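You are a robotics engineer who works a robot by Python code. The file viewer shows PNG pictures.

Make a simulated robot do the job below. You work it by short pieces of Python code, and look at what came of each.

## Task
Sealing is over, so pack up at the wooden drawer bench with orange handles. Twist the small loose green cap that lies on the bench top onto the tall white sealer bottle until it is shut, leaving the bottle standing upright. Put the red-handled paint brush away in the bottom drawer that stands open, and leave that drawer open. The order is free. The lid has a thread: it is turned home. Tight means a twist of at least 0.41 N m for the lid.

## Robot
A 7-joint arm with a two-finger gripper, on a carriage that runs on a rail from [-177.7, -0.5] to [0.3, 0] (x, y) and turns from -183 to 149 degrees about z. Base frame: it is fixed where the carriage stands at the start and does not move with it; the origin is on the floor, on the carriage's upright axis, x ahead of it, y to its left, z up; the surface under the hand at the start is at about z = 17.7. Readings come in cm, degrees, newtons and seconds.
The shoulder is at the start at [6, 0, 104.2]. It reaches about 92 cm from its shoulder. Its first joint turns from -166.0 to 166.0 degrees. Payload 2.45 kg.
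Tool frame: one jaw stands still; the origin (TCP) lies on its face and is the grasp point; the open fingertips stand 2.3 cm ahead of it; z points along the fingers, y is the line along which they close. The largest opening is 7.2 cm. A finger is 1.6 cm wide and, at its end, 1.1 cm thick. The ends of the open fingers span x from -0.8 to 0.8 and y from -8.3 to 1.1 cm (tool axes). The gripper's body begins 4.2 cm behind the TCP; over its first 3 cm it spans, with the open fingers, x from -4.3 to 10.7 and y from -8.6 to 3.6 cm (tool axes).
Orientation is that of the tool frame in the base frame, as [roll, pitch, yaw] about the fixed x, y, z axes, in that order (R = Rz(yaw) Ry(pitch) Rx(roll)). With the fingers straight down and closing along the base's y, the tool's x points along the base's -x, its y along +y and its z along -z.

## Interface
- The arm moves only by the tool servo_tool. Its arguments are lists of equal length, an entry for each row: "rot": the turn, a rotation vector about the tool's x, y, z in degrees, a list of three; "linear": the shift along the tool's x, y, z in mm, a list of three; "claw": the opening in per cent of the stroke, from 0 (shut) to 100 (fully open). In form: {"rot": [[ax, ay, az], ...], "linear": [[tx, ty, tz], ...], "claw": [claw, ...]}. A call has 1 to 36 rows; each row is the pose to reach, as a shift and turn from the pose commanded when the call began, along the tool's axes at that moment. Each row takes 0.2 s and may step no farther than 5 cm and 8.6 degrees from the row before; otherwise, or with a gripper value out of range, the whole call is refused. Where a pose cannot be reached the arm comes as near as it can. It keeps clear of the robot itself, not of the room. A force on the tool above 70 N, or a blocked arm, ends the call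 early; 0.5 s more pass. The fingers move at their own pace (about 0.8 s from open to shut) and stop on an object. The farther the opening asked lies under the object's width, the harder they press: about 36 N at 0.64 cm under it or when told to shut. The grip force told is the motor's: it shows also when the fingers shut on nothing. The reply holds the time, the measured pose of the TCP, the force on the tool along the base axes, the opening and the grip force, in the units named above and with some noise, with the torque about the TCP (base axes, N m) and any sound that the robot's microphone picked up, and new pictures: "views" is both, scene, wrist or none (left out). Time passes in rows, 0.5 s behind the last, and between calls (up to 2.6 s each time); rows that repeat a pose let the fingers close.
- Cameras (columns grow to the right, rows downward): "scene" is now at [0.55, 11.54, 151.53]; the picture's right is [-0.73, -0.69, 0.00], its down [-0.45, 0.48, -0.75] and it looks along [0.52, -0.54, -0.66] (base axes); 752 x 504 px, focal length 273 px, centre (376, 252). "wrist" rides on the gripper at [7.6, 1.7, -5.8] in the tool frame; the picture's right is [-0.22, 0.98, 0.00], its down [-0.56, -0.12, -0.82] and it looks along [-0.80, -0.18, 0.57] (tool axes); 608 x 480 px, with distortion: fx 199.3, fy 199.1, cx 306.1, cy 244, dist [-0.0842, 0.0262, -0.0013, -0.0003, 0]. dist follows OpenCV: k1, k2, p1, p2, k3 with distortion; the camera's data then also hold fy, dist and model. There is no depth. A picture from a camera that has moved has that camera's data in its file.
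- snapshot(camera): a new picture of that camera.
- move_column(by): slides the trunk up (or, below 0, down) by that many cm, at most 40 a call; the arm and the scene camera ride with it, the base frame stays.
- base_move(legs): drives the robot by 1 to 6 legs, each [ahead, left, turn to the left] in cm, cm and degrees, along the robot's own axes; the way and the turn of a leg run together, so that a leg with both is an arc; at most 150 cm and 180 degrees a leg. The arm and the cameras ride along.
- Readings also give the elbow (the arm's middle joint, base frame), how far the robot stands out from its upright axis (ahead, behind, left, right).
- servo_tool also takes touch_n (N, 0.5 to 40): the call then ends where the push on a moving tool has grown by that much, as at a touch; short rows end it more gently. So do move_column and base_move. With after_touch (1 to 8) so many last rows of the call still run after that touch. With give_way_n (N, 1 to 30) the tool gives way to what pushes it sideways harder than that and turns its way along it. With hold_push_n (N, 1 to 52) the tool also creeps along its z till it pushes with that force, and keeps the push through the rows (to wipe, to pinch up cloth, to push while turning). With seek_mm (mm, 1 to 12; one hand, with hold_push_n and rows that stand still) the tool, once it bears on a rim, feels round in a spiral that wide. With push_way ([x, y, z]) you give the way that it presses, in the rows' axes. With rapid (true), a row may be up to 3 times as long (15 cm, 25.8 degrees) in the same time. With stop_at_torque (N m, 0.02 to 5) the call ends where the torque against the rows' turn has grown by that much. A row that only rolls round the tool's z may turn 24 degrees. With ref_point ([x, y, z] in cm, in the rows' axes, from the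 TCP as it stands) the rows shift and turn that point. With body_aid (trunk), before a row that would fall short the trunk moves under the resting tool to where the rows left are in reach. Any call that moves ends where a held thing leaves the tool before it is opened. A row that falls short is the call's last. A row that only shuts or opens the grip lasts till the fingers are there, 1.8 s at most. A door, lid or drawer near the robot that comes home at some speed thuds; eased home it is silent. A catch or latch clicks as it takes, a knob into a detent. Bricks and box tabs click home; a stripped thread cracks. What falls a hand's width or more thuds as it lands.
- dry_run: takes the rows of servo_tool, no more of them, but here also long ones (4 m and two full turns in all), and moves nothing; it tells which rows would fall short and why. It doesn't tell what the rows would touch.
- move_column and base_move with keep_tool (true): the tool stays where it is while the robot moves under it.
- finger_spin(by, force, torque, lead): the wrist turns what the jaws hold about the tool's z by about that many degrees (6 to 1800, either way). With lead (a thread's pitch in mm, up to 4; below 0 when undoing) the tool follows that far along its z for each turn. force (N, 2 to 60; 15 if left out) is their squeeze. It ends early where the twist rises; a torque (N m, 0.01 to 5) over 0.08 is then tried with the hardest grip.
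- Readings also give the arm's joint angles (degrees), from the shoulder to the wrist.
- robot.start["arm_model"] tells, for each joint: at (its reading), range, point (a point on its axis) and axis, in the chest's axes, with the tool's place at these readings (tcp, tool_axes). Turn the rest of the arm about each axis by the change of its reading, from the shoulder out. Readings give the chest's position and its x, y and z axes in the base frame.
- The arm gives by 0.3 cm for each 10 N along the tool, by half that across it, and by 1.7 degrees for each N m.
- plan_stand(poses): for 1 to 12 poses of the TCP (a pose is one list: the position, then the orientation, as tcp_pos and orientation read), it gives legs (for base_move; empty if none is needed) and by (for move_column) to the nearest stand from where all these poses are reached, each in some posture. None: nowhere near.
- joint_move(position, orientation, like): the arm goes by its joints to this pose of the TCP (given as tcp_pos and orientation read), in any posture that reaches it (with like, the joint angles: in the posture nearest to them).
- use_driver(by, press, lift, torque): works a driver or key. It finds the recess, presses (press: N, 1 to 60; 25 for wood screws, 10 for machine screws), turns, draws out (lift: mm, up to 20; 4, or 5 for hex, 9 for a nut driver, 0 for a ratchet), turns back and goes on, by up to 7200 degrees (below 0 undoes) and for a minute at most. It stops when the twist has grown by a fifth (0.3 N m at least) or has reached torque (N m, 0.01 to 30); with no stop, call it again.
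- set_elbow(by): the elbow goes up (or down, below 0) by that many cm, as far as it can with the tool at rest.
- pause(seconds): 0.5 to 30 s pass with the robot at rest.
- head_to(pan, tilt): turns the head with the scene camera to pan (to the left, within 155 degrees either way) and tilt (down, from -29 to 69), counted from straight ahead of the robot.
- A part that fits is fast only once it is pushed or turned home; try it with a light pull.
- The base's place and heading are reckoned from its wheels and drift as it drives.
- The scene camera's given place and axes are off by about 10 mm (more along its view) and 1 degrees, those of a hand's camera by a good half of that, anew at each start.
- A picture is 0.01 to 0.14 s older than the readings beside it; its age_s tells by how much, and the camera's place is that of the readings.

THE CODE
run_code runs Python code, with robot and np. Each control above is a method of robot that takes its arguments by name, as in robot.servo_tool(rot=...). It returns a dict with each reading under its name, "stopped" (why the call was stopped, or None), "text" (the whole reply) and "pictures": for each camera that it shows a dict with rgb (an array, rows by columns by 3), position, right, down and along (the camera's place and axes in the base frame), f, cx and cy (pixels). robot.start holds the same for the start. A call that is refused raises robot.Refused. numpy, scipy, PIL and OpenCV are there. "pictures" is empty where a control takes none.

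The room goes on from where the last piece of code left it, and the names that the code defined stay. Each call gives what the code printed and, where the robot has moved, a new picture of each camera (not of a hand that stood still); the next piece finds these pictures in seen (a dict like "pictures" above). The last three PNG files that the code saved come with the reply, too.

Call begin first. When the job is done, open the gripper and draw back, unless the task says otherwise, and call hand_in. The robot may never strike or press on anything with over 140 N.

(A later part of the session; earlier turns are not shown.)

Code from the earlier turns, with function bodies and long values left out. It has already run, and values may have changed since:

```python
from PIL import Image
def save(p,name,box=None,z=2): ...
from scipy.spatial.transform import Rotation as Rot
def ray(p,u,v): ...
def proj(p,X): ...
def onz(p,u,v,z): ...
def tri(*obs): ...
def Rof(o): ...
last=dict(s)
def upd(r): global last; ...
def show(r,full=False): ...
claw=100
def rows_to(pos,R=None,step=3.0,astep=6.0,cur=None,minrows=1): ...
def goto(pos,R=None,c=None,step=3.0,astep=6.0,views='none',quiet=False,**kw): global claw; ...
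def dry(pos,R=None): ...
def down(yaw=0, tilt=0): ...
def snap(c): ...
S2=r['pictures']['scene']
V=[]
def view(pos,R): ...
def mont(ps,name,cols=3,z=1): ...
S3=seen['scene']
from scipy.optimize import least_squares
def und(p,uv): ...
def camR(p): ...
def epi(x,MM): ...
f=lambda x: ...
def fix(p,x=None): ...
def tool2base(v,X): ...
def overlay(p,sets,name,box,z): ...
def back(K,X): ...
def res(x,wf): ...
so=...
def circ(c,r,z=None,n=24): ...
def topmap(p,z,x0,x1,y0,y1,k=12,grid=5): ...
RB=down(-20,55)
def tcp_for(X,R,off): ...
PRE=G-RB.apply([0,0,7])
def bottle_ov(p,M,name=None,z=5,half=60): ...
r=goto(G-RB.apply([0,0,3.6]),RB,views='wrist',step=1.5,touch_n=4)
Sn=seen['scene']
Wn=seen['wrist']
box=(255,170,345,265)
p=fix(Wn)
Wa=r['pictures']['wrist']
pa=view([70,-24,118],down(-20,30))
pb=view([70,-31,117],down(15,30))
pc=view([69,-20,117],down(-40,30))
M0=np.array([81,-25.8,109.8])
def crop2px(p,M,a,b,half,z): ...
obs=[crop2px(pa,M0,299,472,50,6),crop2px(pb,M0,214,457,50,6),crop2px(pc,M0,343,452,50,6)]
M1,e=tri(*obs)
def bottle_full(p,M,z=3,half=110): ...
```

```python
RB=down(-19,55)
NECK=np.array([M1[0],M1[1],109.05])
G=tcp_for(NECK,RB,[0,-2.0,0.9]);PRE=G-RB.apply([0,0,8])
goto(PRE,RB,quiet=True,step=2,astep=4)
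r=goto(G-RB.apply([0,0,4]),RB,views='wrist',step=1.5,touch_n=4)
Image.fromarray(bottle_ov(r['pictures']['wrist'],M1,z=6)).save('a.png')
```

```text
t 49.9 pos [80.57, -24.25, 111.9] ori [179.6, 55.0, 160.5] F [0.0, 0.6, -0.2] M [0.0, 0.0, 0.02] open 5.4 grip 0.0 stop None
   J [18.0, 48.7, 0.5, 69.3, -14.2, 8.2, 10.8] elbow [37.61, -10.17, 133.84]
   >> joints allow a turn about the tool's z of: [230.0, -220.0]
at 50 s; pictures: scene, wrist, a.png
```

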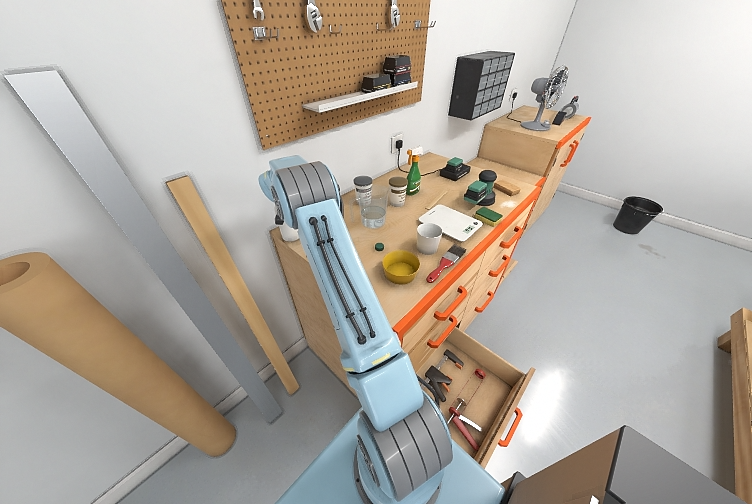

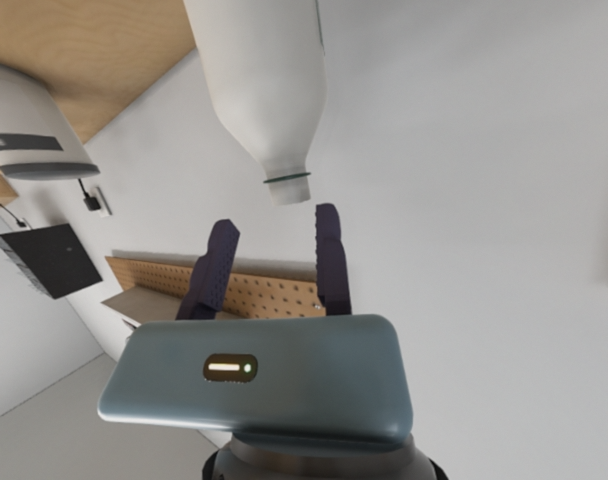

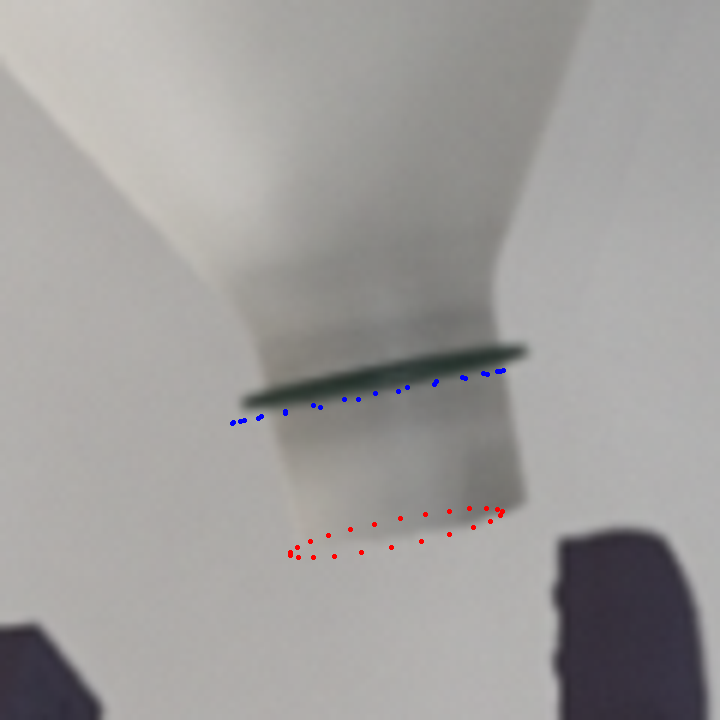

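```python
NECK[2]=108.95
G=tcp_for(NECK,RB,[0,-2.0,0.9])
r=goto(G,RB,views='wrist',step=1.0,touch_n=3)
Image.fromarray(bottle_ov(r['pictures']['wrist'],M1,z=6,half=70)).save('a.png')
```

```text
t 52.0 pos [83.64, -25.16, 109.37] ori [179.6, 55.0, 160.5] F [0.4, -0.7, 0.4] M [-0.01, 0.03, 0.03] open 5.4 grip 0.1 stop None
   J [18.3, 55.7, 1.5, 59.1, -15.0, 11.9, 9.0] elbow [39.86, -10.81, 129.88]
   >> joints allow a turn about the tool's z of: [230.0, -210.0]
at 52 s; pictures: scene, wrist, a.png
```

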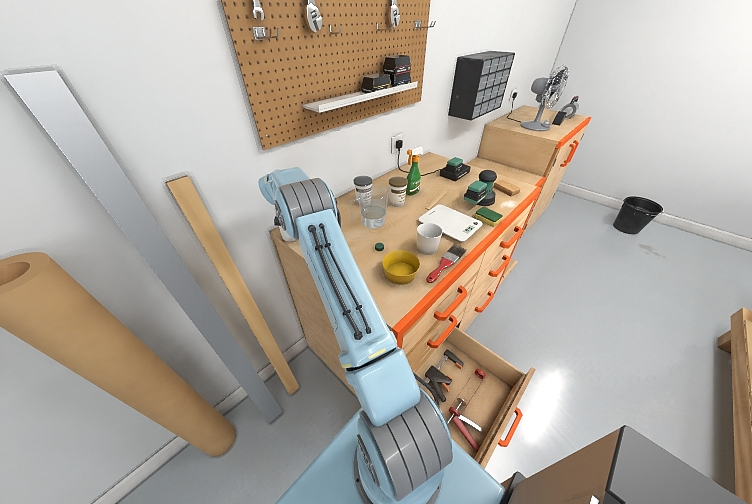

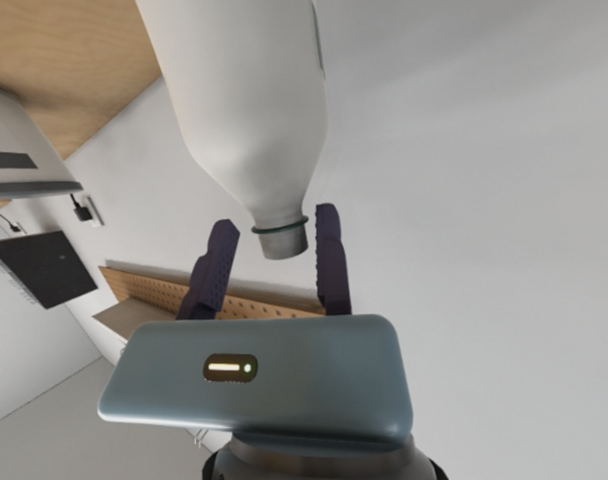

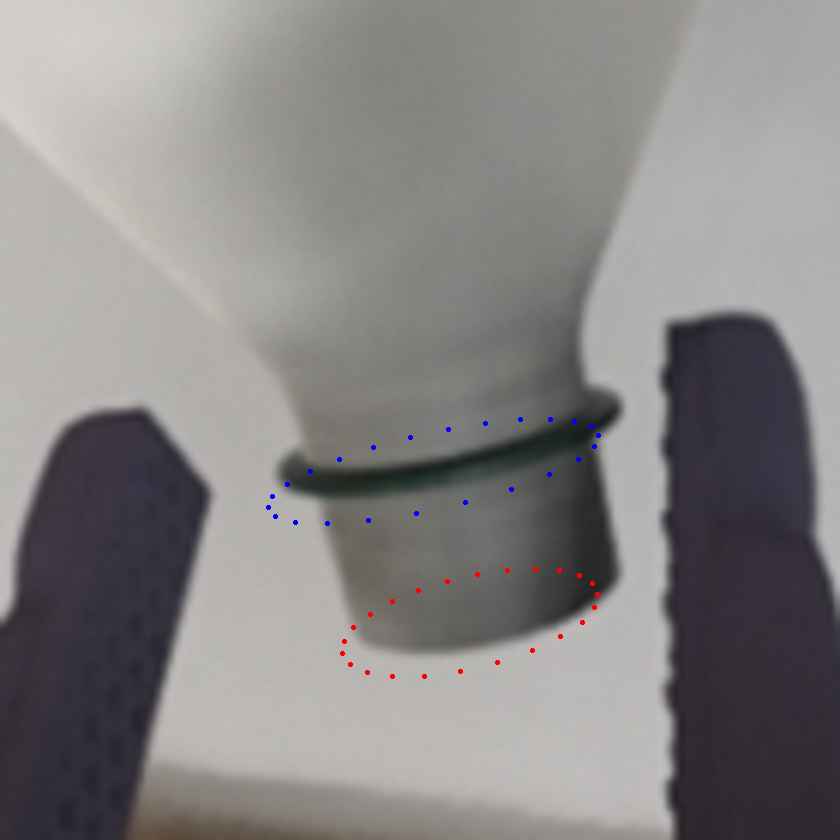

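```python
def grip(seq,views='none',lin=None):
    global claw
    n=len(seq);claw=seq[-1]
    r=upd(robot.servo_tool(rot=[[0,0,0]]*n,linear=lin or [[0,0,0]]*n,claw=list(seq),views=views));show(r);return r
r=grip([70,62,55],lin=[[0,-2,0],[0,-4,0],[0,-5,0]])
r=grip([50,45,40,35,30,20,0,0,0],views='wrist')
Image.fromarray(bottle_ov(r['pictures']['wrist'],M1,z=6,half=70)).save('a.png')
```

```text
t 52.9 pos [83.44, -25.54, 109.45] ori [179.7, 55.0, 160.5] F [-0.7, -0.4, 0.1] M [0.03, -0.01, -0.02] open 3.96 grip 0.1 stop None
   J [18.9, 55.7, 2.1, 59.0, -15.1, 12.0, 8.5] elbow [39.88, -11.28, 129.82]
   >> joints allow a turn about the tool's z of: [230.0, -210.0]
t 55.1 pos [83.43, -25.58, 109.46] ori [179.7, 55.0, 160.5] F [-0.1, -0.1, -0.3] M [0.03, -0.02, 0.0] open 2.83 grip 35.1 stop None
   J [18.9, 55.7, 2.1, 59.0, -15.1, 12.0, 8.5] elbow [39.88, -11.28, 129.82]
   >> mean force: [0.04, -0.49, 0.22]
   >> joints allow a turn about the tool's z of: [230.0, -210.0]
at 55 s; pictures: scene, wrist, a.png
```

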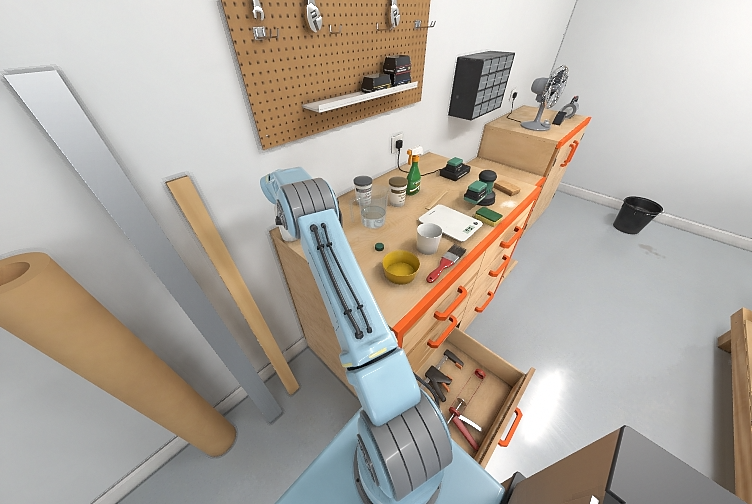

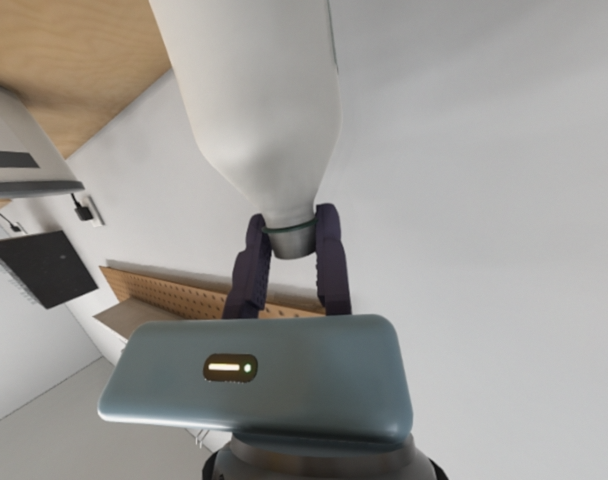

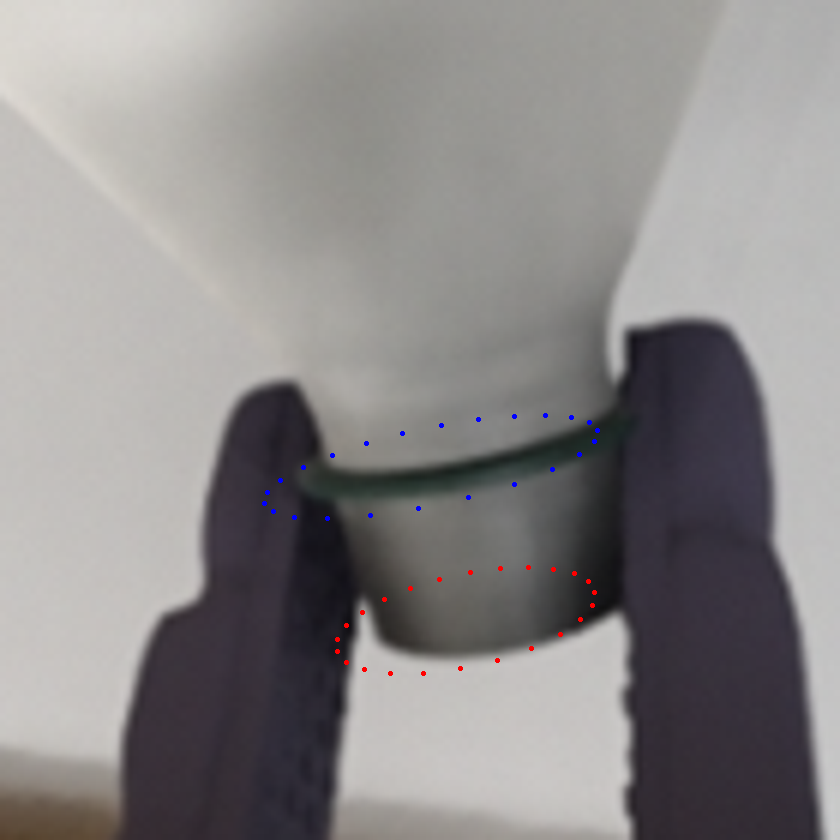

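```python
Gp=np.array(last['tcp_pos']);Gr=Rof(last['orientation'])
r=goto(Gp+[0,0,2],Gr,step=0.5)
r=upd(robot.pause(seconds=1));show(r)
```

```text
t 56.6 pos [83.67, -25.43, 111.42] ori [179.6, 55.1, 160.3] F [-0.2, -0.2, -3.0] M [0.08, 0.02, 0.01] open 2.83 grip 35.0 stop None
   J [19.2, 54.6, 2.9, 57.5, -15.6, 15.1, 7.0] elbow [39.32, -11.27, 130.58]
   >> joints allow a turn about the tool's z of: [220.0, -210.0]
t 57.6 pos [83.67, -25.48, 111.38] ori [179.6, 55.2, 160.5] F [-0.2, -0.3, -3.2] M [0.08, -0.02, -0.01] open 2.83 grip 34.7 stop None
   J [19.2, 54.7, 2.9, 57.5, -15.6, 15.0, 7.0] elbow [39.5, -11.57, 130.36]
   >> mean force: [0.46, -0.07, -3.39]
at 58 s; pictures: scene, wrist
```

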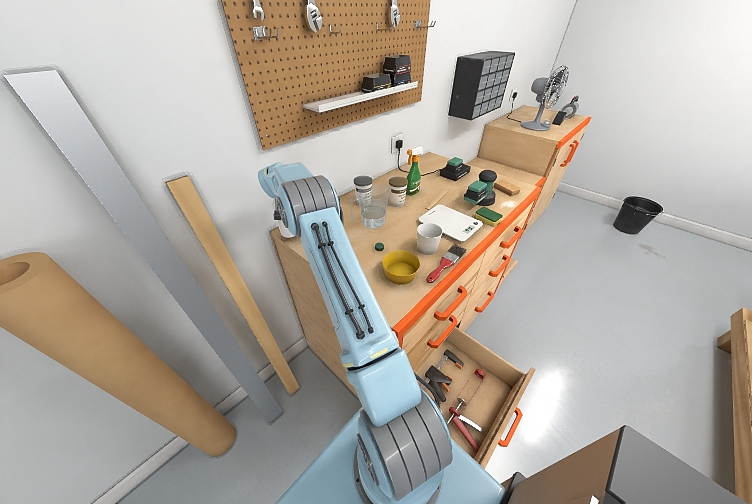

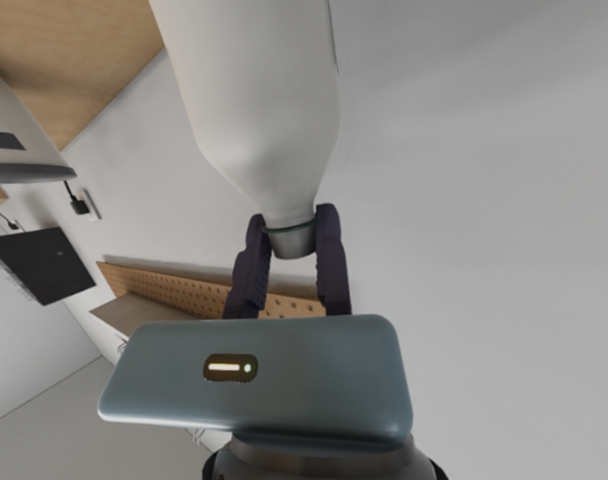

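```python
R2=Rot.from_euler('z',-9,degrees=True)*Gr
T=tcp_for([58,-31.5,108.95],R2,[0,-1.45,0.9]);T[2]=Gp[2]
dry(T+[0,0,2],R2)
r=goto(T+[0,0,2],R2,step=0.9)
r=goto(T+[0,0,0.6],R2,step=0.4)
r=goto(T+[0,0,-0.5],R2,step=0.1,touch_n=3,views='wrist')
r=upd(robot.pause(seconds=1));show(r)
```

```text
every row is in reach
t 63.8 pos [57.77, -29.95, 111.69] ori [180.0, 54.9, 151.6] F [-0.3, 0.5, -3.6] M [0.06, 0.01, -0.01] open 2.83 grip 34.2 stop None
   J [24.7, 26.8, -7.6, 114.1, -11.8, -18.8, 21.6] elbow [25.6, -9.52, 144.73]
   >> joints allow a turn about the tool's z of: [250.0, -360.0]
t 65.0 pos [58.24, -30.0, 109.93] ori [-179.9, 54.9, 151.6] F [0.4, -0.3, -3.8] M [0.06, 0.0, 0.02] open 2.83 grip 34.4 stop None
   J [23.8, 28.9, -8.6, 114.4, -9.7, -21.6, 21.6] elbow [26.73, -10.05, 144.12]
   >> joints allow a turn about the tool's z of: [250.0, -360.0]
t 67.3 pos [58.06, -29.77, 109.45] ori [179.8, 54.6, 152.1] F [-0.4, -0.2, -3.6] M [0.07, -0.01, -0.02] open 2.83 grip 35.0 stop stopped in row 9: the force on the tool changed by as much as was asked; the commanded pose now lies on the row's line, as far along as the tool got
   J [24.3, 29.2, -8.0, 114.9, -10.1, -22.5, 21.8] elbow [26.57, -10.05, 143.53]
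   >> joints allow a turn about the tool's z of: [250.0, -360.0]
   >> stopped in row 9: the force on the tool changed by as much as was asked; the commanded pose now lies on the row's line, as far along as the tool got
t 68.3 pos [58.08, -29.79, 109.45] ori [179.8, 54.6, 152.1] F [-0.4, -0.6, -3.9] M [0.08, 0.01, 0.01] open 2.83 grip 34.5 stop None
   J [24.3, 29.3, -8.0, 114.9, -10.0, -22.6, 21.8] elbow [26.79, -9.73, 144.12]
   >> mean force: [-0.14, -0.23, -3.75]
at 68 s; pictures: scene, wrist
```

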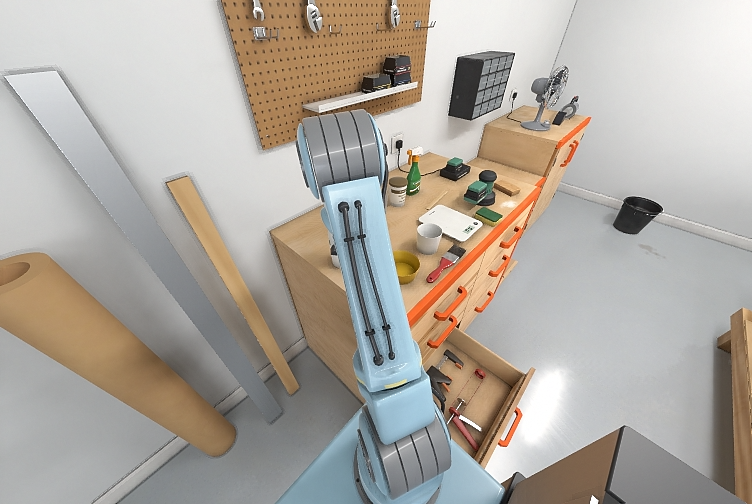

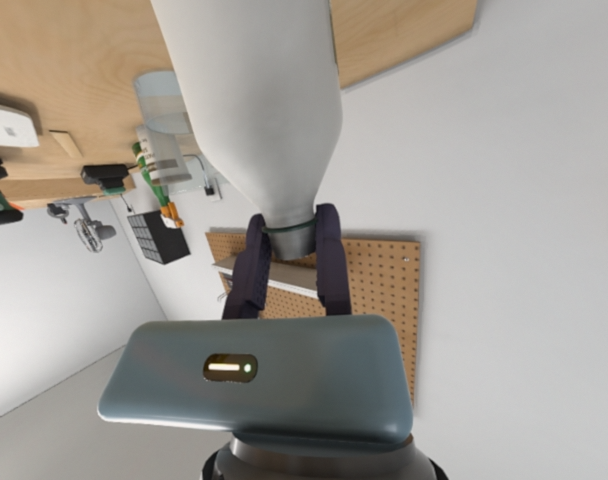

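```python
def rel(d,n=1,c=None,views='none',**kw):
    # shift d (cm, base axes) from the commanded pose
    global claw
    if c is not None: claw=c
    dt=Rof(last['orientation']).inv().apply(d)*10
    r=upd(robot.servo_tool(rot=[[0,0,0]]*n,linear=[list(map(float,dt*(i+1)/n)) for i in range(n)],claw=[claw]*n,views=views,**kw));show(r);return r
rel([0,0,-0.12],2)
r=upd(robot.pause(seconds=0.6));show(r)
if r['ft_force'][2]>-2.5:
    grip([30,36,40,45,55,65,75])
    Rn=Rof(last['orientation'])
    rel(Rn.apply([0,0.6,0]),2)
    rel(Rn.apply([0,0,-7]),5,views='wrist')
```

```text
t 68.7 pos [58.09, -29.8, 109.45] ori [179.8, 54.7, 152.1] F [-0.7, -0.6, -1.3] M [0.07, -0.02, -0.02] open 2.83 grip 34.9 stop None
   J [24.3, 29.3, -8.1, 114.8, -10.0, -22.6, 21.8] elbow [27.13, -10.05, 143.58]
   >> joints allow a turn about the tool's z of: [250.0, -360.0]
t 69.3 pos [58.08, -29.79, 109.45] ori [179.8, 54.7, 152.1] F [-0.4, 0.8, 0.6] M [0.05, -0.04, 0.02] open 2.83 grip 35.0 stop None
   J [24.3, 29.3, -8.1, 114.9, -9.9, -22.7, 21.8] elbow [27.13, -10.05, 143.58]
   >> mean force: [0.06, 0.24, -0.63]
t 71.7 pos [58.06, -29.94, 109.34] ori [179.7, 54.8, 151.8] F [-0.1, 0.0, 0.3] M [0.02, 0.0, 0.01] open 5.36 grip 0.1 stop None
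   J [24.3, 29.5, -8.1, 114.9, -9.8, -23.0, 21.9] elbow [26.66, -10.17, 143.86]
   >> mean force: [-0.08, 0.04, 0.17]
   >> joints allow a turn about the tool's z of: [250.0, -360.0]
t 72.5 pos [58.38, -29.29, 109.34] ori [179.7, 54.9, 152.0] F [-1.3, 1.4, -0.2] M [0.02, 0.01, 0.0] open 5.36 grip 0.0 stop None
   J [23.0, 29.5, -8.7, 115.0, -8.7, -22.9, 21.5] elbow [27.17, -9.55, 143.6]
   >> joints allow a turn about the tool's z of: [250.0, -360.0]
t 73.9 pos [53.38, -26.65, 113.22] ori [179.7, 55.0, 151.9] F [0.6, 2.0, 0.4] M [0.03, -0.01, -0.03] open 5.36 grip 0.0 stop None
   J [22.2, 19.4, -9.5, 123.8, -9.2, -21.4, 20.1] elbow [21.58, -6.84, 147.22]
   >> joints allow a turn about the tool's z of: [240.0, -360.0]
at 74 s; pictures: scene, wrist
```

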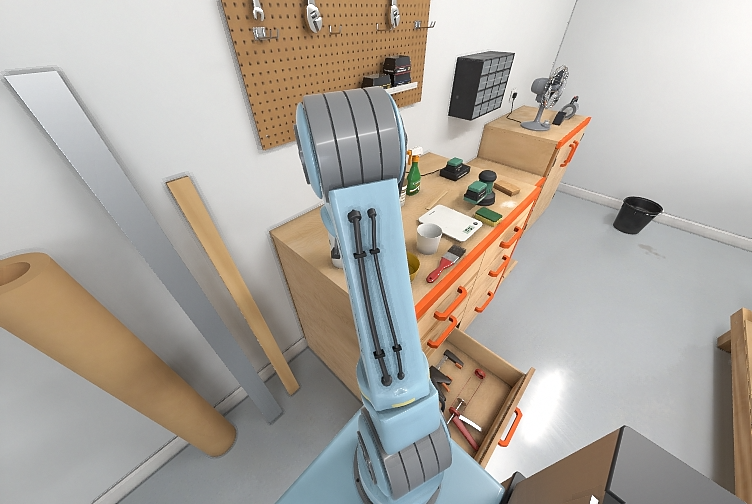

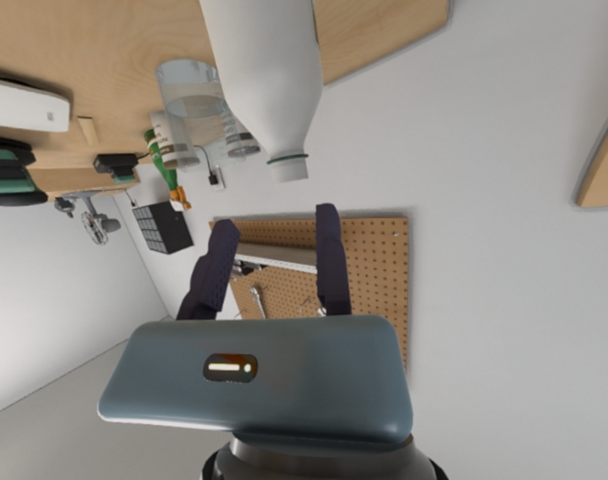

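```python
goto([53,-27,119],down(-28,30),quiet=True,step=2,astep=5)
M2_=np.array([58,-31.4,109.8])
i0=len(V)
for yaw,h in ((-28,119),(-90,116),(-30,115.5),(30,115.5),(85,116)):
    R=down(yaw)
    view(tcp_for([58,-31.4,h],R,[0,-2.2,0]),R)
mont([bottle_ov(v['p'],M2_,half=50,z=6) for v in V[i0:]],'a.png',3)
```

```text
14 [59.24, -29.51, 118.98] [-179.9, 0.0, 151.7] [39.2, 39.7, 20.7, 62.5, -42.2, 95.8, -21.4]
15 [60.14, -31.21, 115.85] [-180.0, 0.1, 90.1] [34.6, 42.2, 9.3, 61.4, -33.7, 91.7, 36.5]
16 [58.95, -29.68, 115.65] [-179.9, 0.0, 150.2] [40.9, 40.5, 22.3, 67.4, -41.1, 89.1, -16.0]
17 [56.9, -29.44, 115.63] [179.7, 0.2, -150.2] [48.1, 39.3, 32.8, 73.1, -46.1, 87.4, -70.9]
18 [55.88, -31.2, 115.91] [180.0, -0.1, -94.9] [54.5, 41.4, 41.9, 72.8, -53.8, 90.0, -125.0]
at 89 s; pictures: scene, wrist, a.png
```

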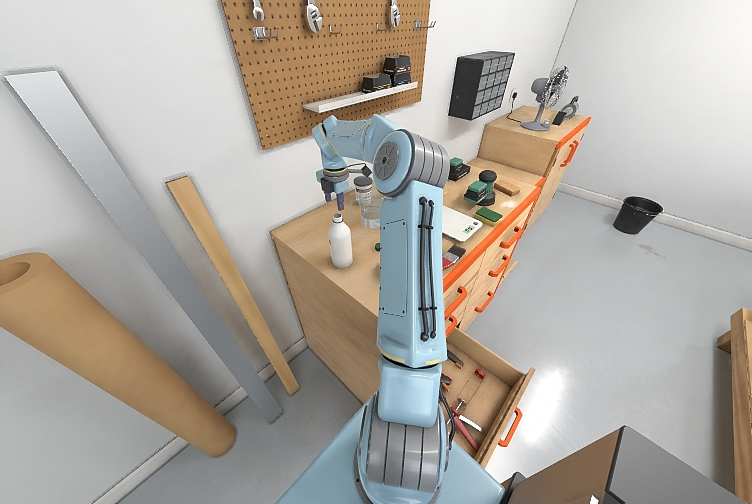

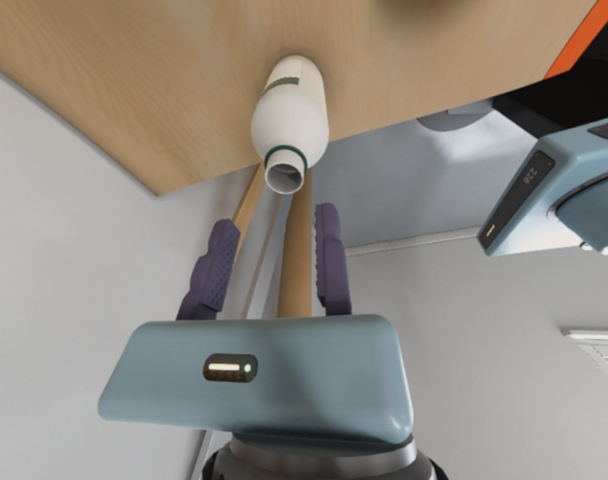

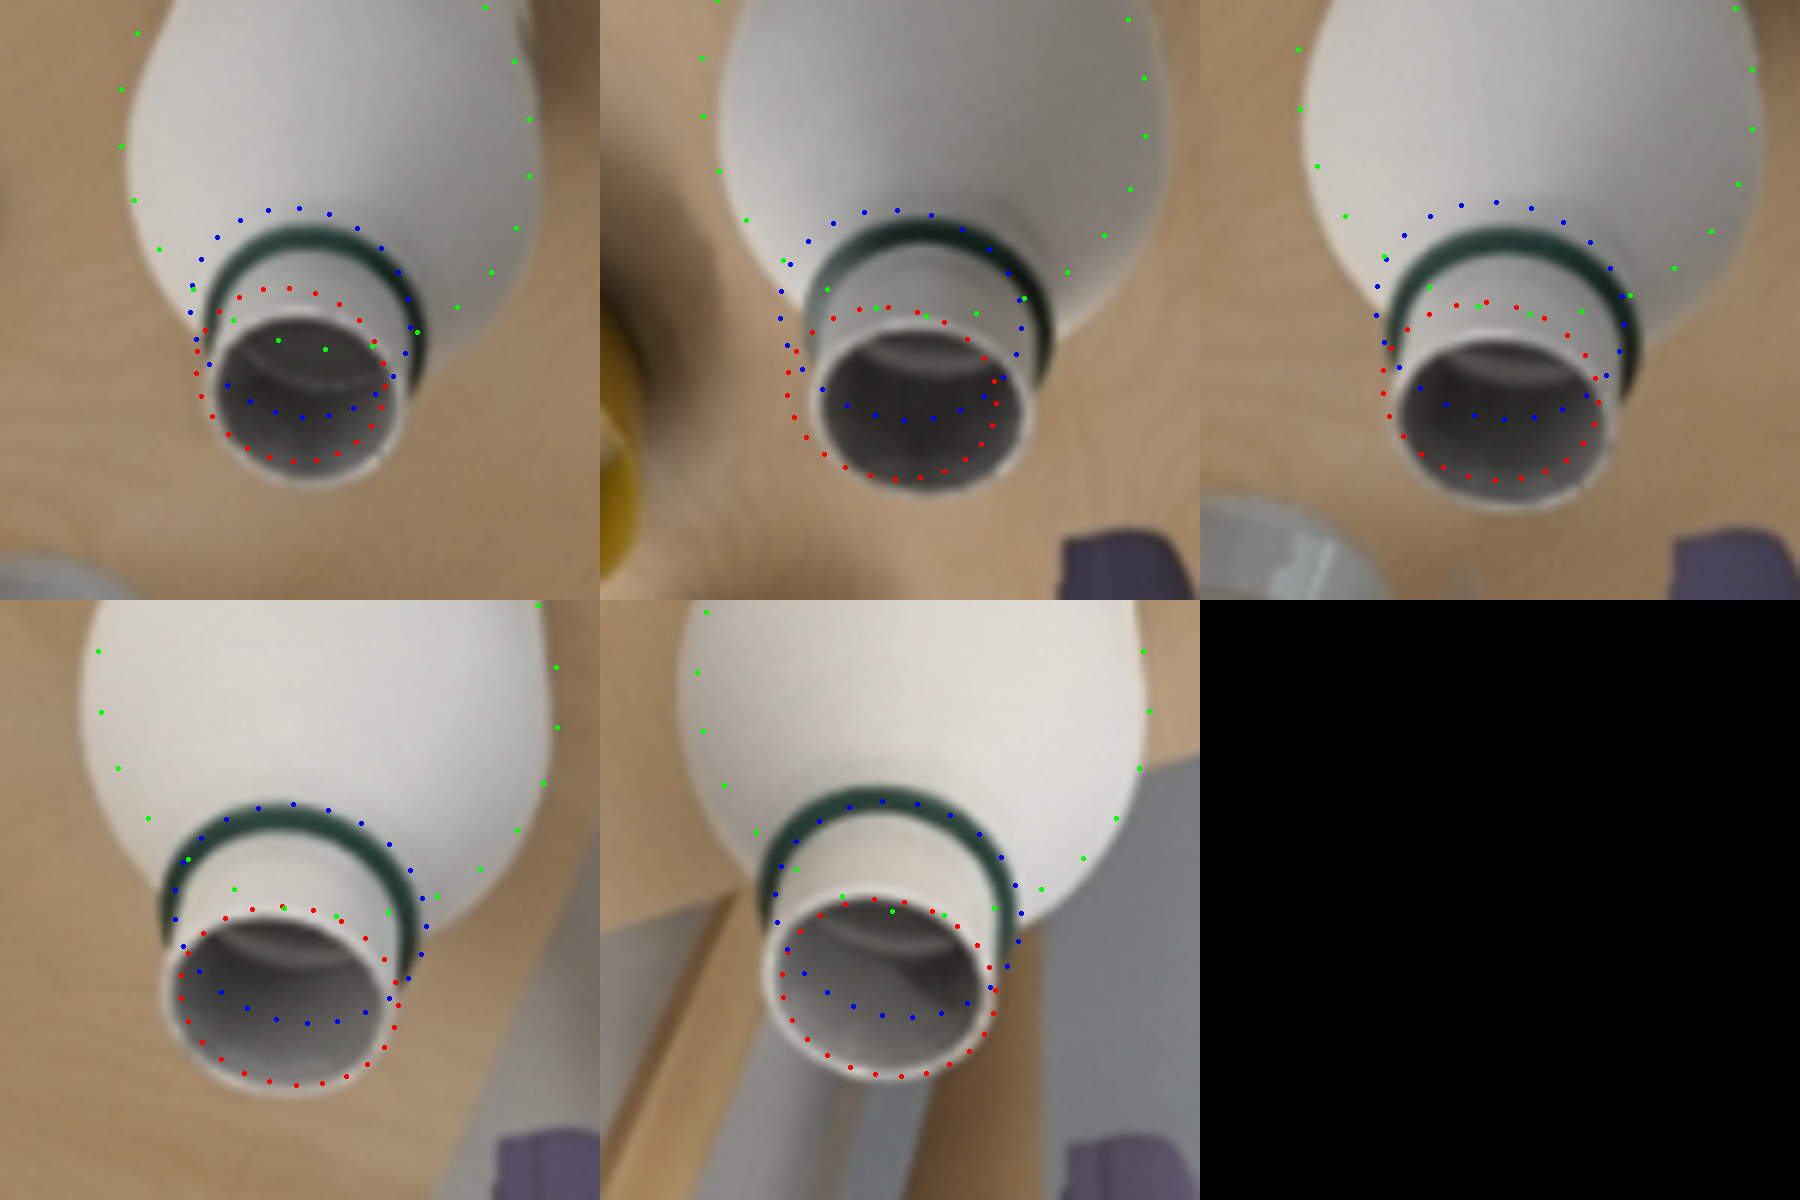

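```python
bb={14:(215,396,318,478),15:(220,423,331,490),16:(199,406,340,505),17:(172,388,317,488),18:(174,384,297,472)}
bbo={}
for i,(l,r_,t,b) in bb.items():
    _,u0,v0=crop2px(V[i]['p'],M2_,l,t,50,6);_,u1,v1=crop2px(V[i]['p'],M2_,r_,b,50,6);bbo[i]=np.array([u0,u1,v0,v1])
def bbox(p,c,r):
    q=proj(p,circ(c,r,n=90));return np.array([q[:,0].min(),q[:,0].max(),q[:,1].min(),q[:,1].max()])
def res2(x,wf):
    r=res(x[:12],wf)
    r.append(np.concatenate([bbox(fix(V[i]['p'],x[:6]),x[12:15],x[15])-o for i,o in bbo.items()]))
    return r
for wf in (0,1):
    s2=least_squares(lambda x:np.concatenate(res2(x,wf)),np.r_[so.x,M2_,1.25],loss='soft_l1',f_scale=0.7)
    print(s2.x);rr=res2(s2.x,1);print(np.median(abs(rr[0]))*2,rr[3],rr[4].reshape(-1,4))
```

```text
[ -0.06  -0.61  -0.58  -0.36  -0.29  -0.97  53.45 -45.8   91.52  76.61 -28.4  109.86  58.25 -31.56 110.02   1.25]
0.402451122340267 [-4.17 -2.85 -1.62 -3.04 -0.92 -1.29] [[-1.16 -1.07 -0.43  0.18]
 [-0.35 -0.48 -1.48 -0.54]
 [-0.32 -0.41 -1.29 -0.99]
 [-0.3  -1.26  1.85  1.63]
 [-1.74 -2.04  0.45  0.12]]
[ -0.16  -0.6   -0.56  -0.4   -0.43  -0.97  53.42 -45.84  91.38  76.62 -28.39 109.75  58.21 -31.59 109.86   1.26]
0.39168367420087363 [-3.51 -0.74 -1.04 -1.18 -0.37  0.38] [[-1.16 -0.96 -0.38  0.29]
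 [-0.15 -0.27 -0.94 -0.09]
 [-0.29 -0.3  -1.28 -0.95]
 [ 0.12 -0.7   1.48  1.39]
 [-0.76 -0.94  0.23 -0.01]]
at 89 s; pictures: none, as the robot has not moved
```

```python
CAL=(s2.x[:6]).copy();MO=s2.x[12:15].copy();CAP=s2.x[6:9].copy()
RC=down(90)
def cap_ov(p,C,z=8,half=40,r=1.62,h=1.6):
    p=fix(p);u,w=np.round(proj(p,C)[0]).astype(int)
    return overlay(p,[(proj(p,circ(C,r)),'red'),(proj(p,circ(C,r,C[2]-h)),'blue')],None,(u-half,w-half,u+half,w+half),z)
goto(tcp_for([CAP[0],CAP[1],116],RC,[0,-2.2,0]),RC,quiet=True,step=2)
pa=view(tcp_for([CAP[0],CAP[1],104],RC,[0,-2.2,0]),RC)
mont([cap_ov(pa,CAP)],'a.png',1)
```

```text
19 [51.1, -45.87, 104.5] [-179.7, 0.1, -89.8] [63.9, 55.2, 39.6, 66.3, -57.3, 82.2, -139.2]
at 93 s; pictures: scene, wrist, a.png
```

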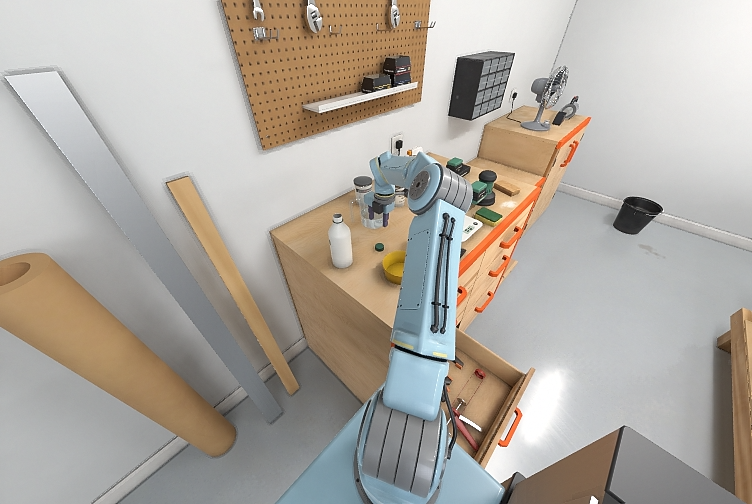

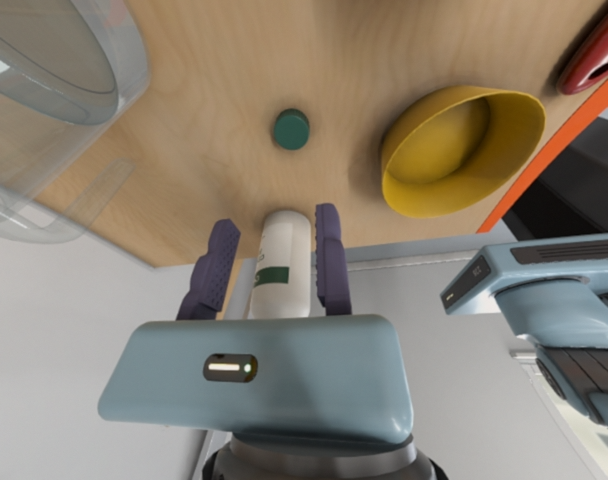

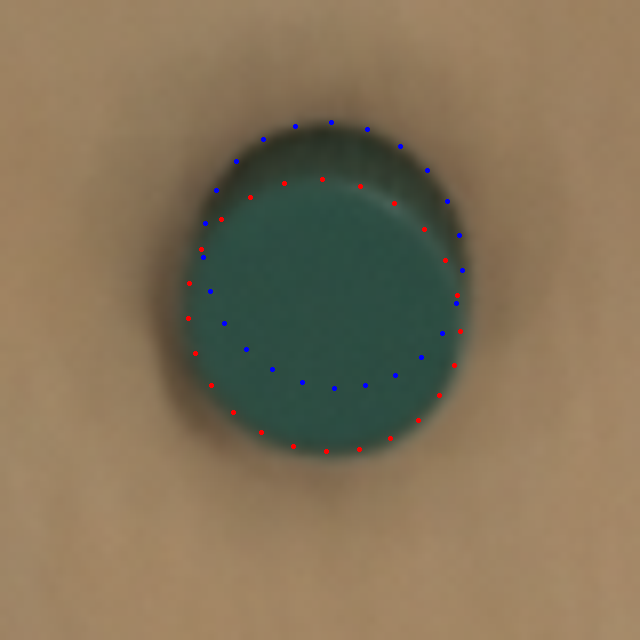

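```python
r=goto(tcp_for([CAP[0],CAP[1],95.5],RC,[0,-2.2,0]),RC,step=1.0,touch_n=4)
r=goto(tcp_for([CAP[0],CAP[1],95],RC,[0,-2.2,0]),RC,step=0.3,views='wrist')
mont([cap_ov(r['pictures']['wrist'],CAP,half=55,z=7)],'a.png',1)
```

```text
t 97.4 pos [51.38, -45.64, 95.1] ori [179.7, -0.3, -89.8] F [-0.7, 0.6, -0.6] M [-0.03, -0.01, 0.01] open 5.36 grip 0.0 stop None
   J [63.9, 62.1, 38.7, 70.0, -59.4, 71.6, -131.4] elbow [24.55, -32.38, 126.65]
   >> joints allow a turn about the tool's z of: [360.0, -40.0]
t 98.0 pos [50.96, -45.86, 95.04] ori [-179.8, 0.1, -90.4] F [-0.1, -0.2, 0.2] M [-0.01, 0.01, 0.02] open 5.36 grip 0.1 stop None
   J [64.4, 62.3, 38.9, 70.0, -59.1, 71.3, -131.3] elbow [24.15, -32.7, 126.5]
   >> joints allow a turn about the tool's z of: [360.0, -40.0]
at 98 s; pictures: scene, wrist, a.png
```

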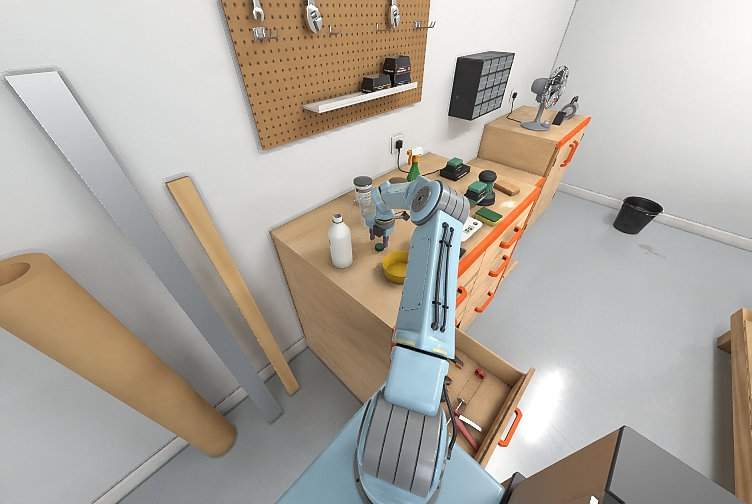

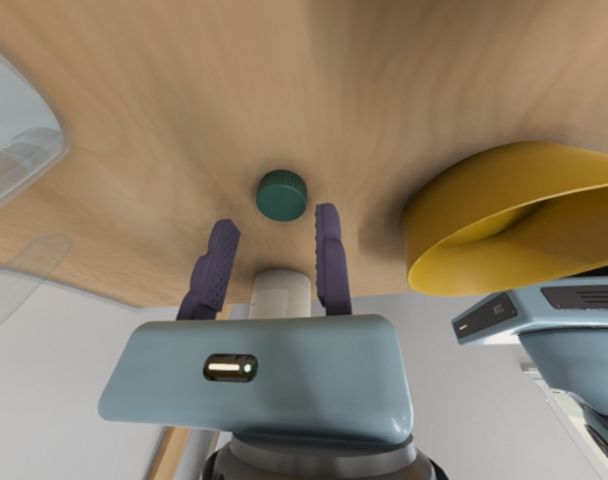

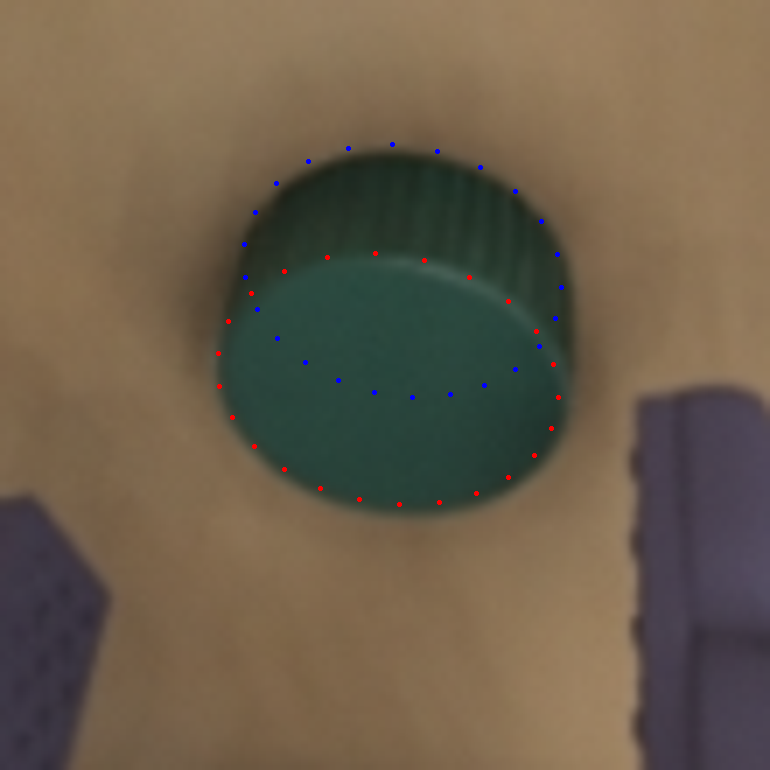

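```python
CAP=np.array([53.37,-45.8,91.45])
def fine(pos,R,tol=0.06,atol=0.25,n=5,gain=0.7,axes=(1,1,1)):
    for k in range(n):
        p0=np.array(last['tcp_pos']);R0=Rof(last['orientation'])
        e=(np.array(pos)-p0)*axes;rv=(R0.inv()*R).as_rotvec(degrees=True)
        if np.linalg.norm(e)<tol and np.linalg.norm(rv)<atol: break
        upd(robot.servo_tool(rot=[list(map(float,rv*gain))]*2,linear=[list(map(float,R0.inv().apply(e)*10*gain))]*2,claw=[claw]*2))
    show(last)
r=goto(tcp_for([CAP[0],CAP[1],93.0],RC,[0,-2.15,0]),RC,step=0.4,touch_n=4)
r=rel([0,0,-1.3],13,touch_n=3,views='wrist')
mont([cap_ov(r['pictures']['wrist'],CAP,half=60,z=7,r=1.66)],'a.png',1)
```

```text
t 99.8 pos [51.36, -45.85, 92.99] ori [179.8, -0.2, -89.9] F [0.2, -0.2, 0.0] M [0.01, -0.01, -0.01] open 5.36 grip 0.0 stop None
   J [63.5, 64.0, 37.9, 69.6, -59.6, 69.7, -130.6] elbow [24.73, -33.04, 125.32]
   >> joints allow a turn about the tool's z of: [360.0, -40.0]
t 102.5 pos [51.33, -45.8, 92.28] ori [179.8, -0.2, -89.9] F [-0.4, 0.1, 0.1] M [-0.03, -0.05, 0.05] open 5.36 grip 0.1 stop stopped in row 11: the force on the tool changed by as much as was asked; the commanded pose now lies on the row's line, as far along as the tool got
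   J [63.4, 64.6, 37.7, 69.7, -59.6, 68.9, -130.0] elbow [24.98, -33.07, 124.85]
   >> joints allow a turn about the tool's z of: [360.0, -40.0]
   >> stopped in row 11: the force on the tool changed by as much as was asked; the commanded pose now lies on the row's line, as far along as the tool got
at 102 s; pictures: scene, wrist, a.png
```

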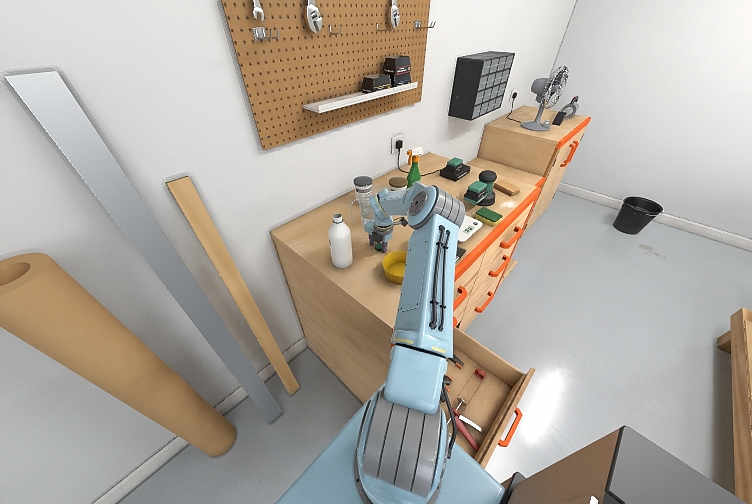

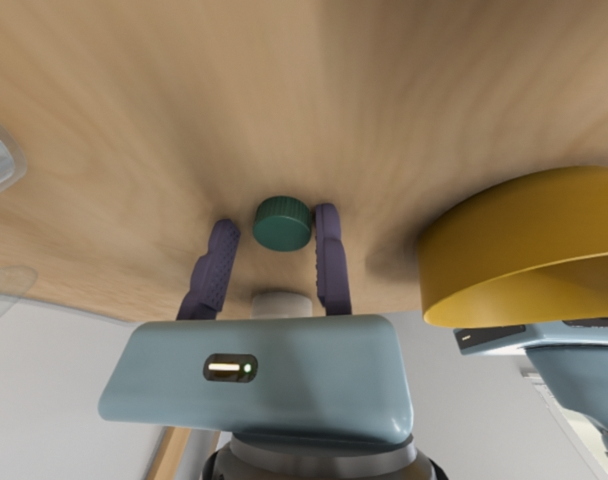

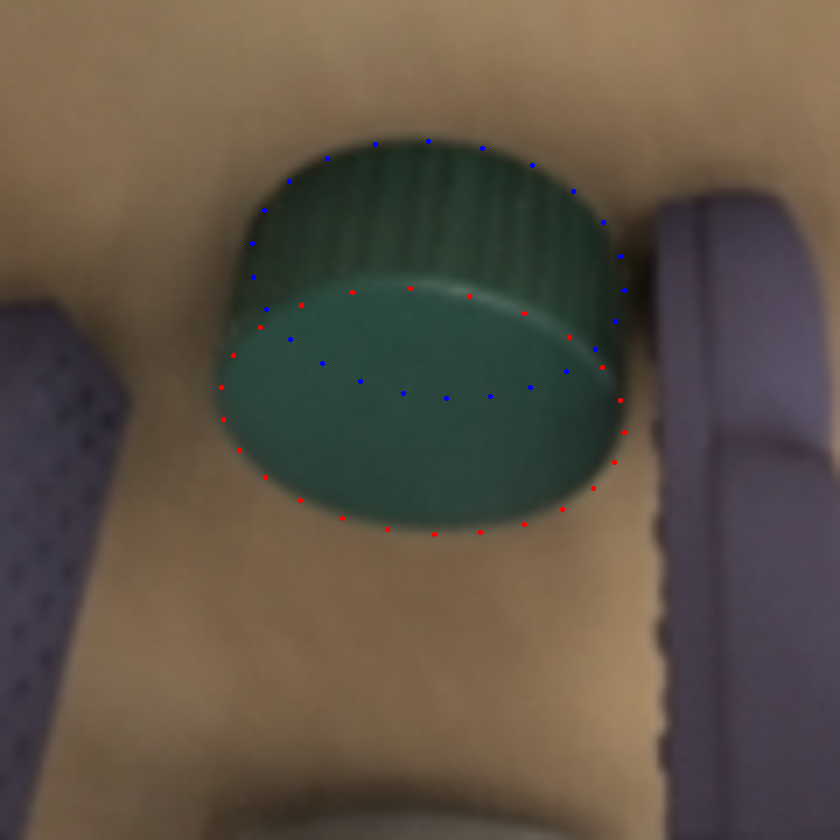

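```python
rel([0.25,0,0.15],2,c=62)
r=grip([55,50,46,42,35,20,0,0,0],views='wrist')
Wg=r['pictures']['wrist'];capgrip=dict(last)
r=rel([0,0,3],5,views='wrist')
Wh=r['pictures']['wrist']
mont([overlay(Wg,[],None,(230,170,360,280),6),overlay(Wh,[],None,(230,170,360,280),6)],'a.png',2)
```

```text
t 103.2 pos [51.6, -45.77, 92.46] ori [179.7, -0.1, -89.8] F [0.5, 0.4, 0.1] M [-0.01, -0.04, -0.03] open 4.44 grip 0.0 stop None
   J [63.0, 64.9, 37.6, 68.7, -59.5, 69.8, -130.8] elbow [25.13, -32.79, 124.76]
   >> joints allow a turn about the tool's z of: [360.0, -40.0]
t 105.6 pos [51.53, -45.85, 92.56] ori [179.7, -0.1, -89.8] F [-0.2, -0.4, 0.6] M [0.01, -0.05, -0.02] open 3.23 grip 34.7 stop None
   J [63.0, 64.8, 37.6, 68.8, -59.5, 69.8, -130.7] elbow [25.25, -32.98, 125.07]
   >> mean force: [0.08, -0.18, 0.05]
   >> joints allow a turn about the tool's z of: [360.0, -40.0]
t 107.0 pos [51.63, -45.93, 95.56] ori [179.7, -0.1, -89.8] F [-0.7, 0.4, -1.3] M [0.01, -0.02, 0.01] open 3.23 grip 34.3 stop None
   J [63.1, 62.2, 37.9, 68.3, -58.6, 72.8, -132.9] elbow [25.05, -32.0, 126.42]
   >> joints allow a turn about the tool's z of: [360.0, -40.0]
at 107 s; pictures: scene, wrist, a.png
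```

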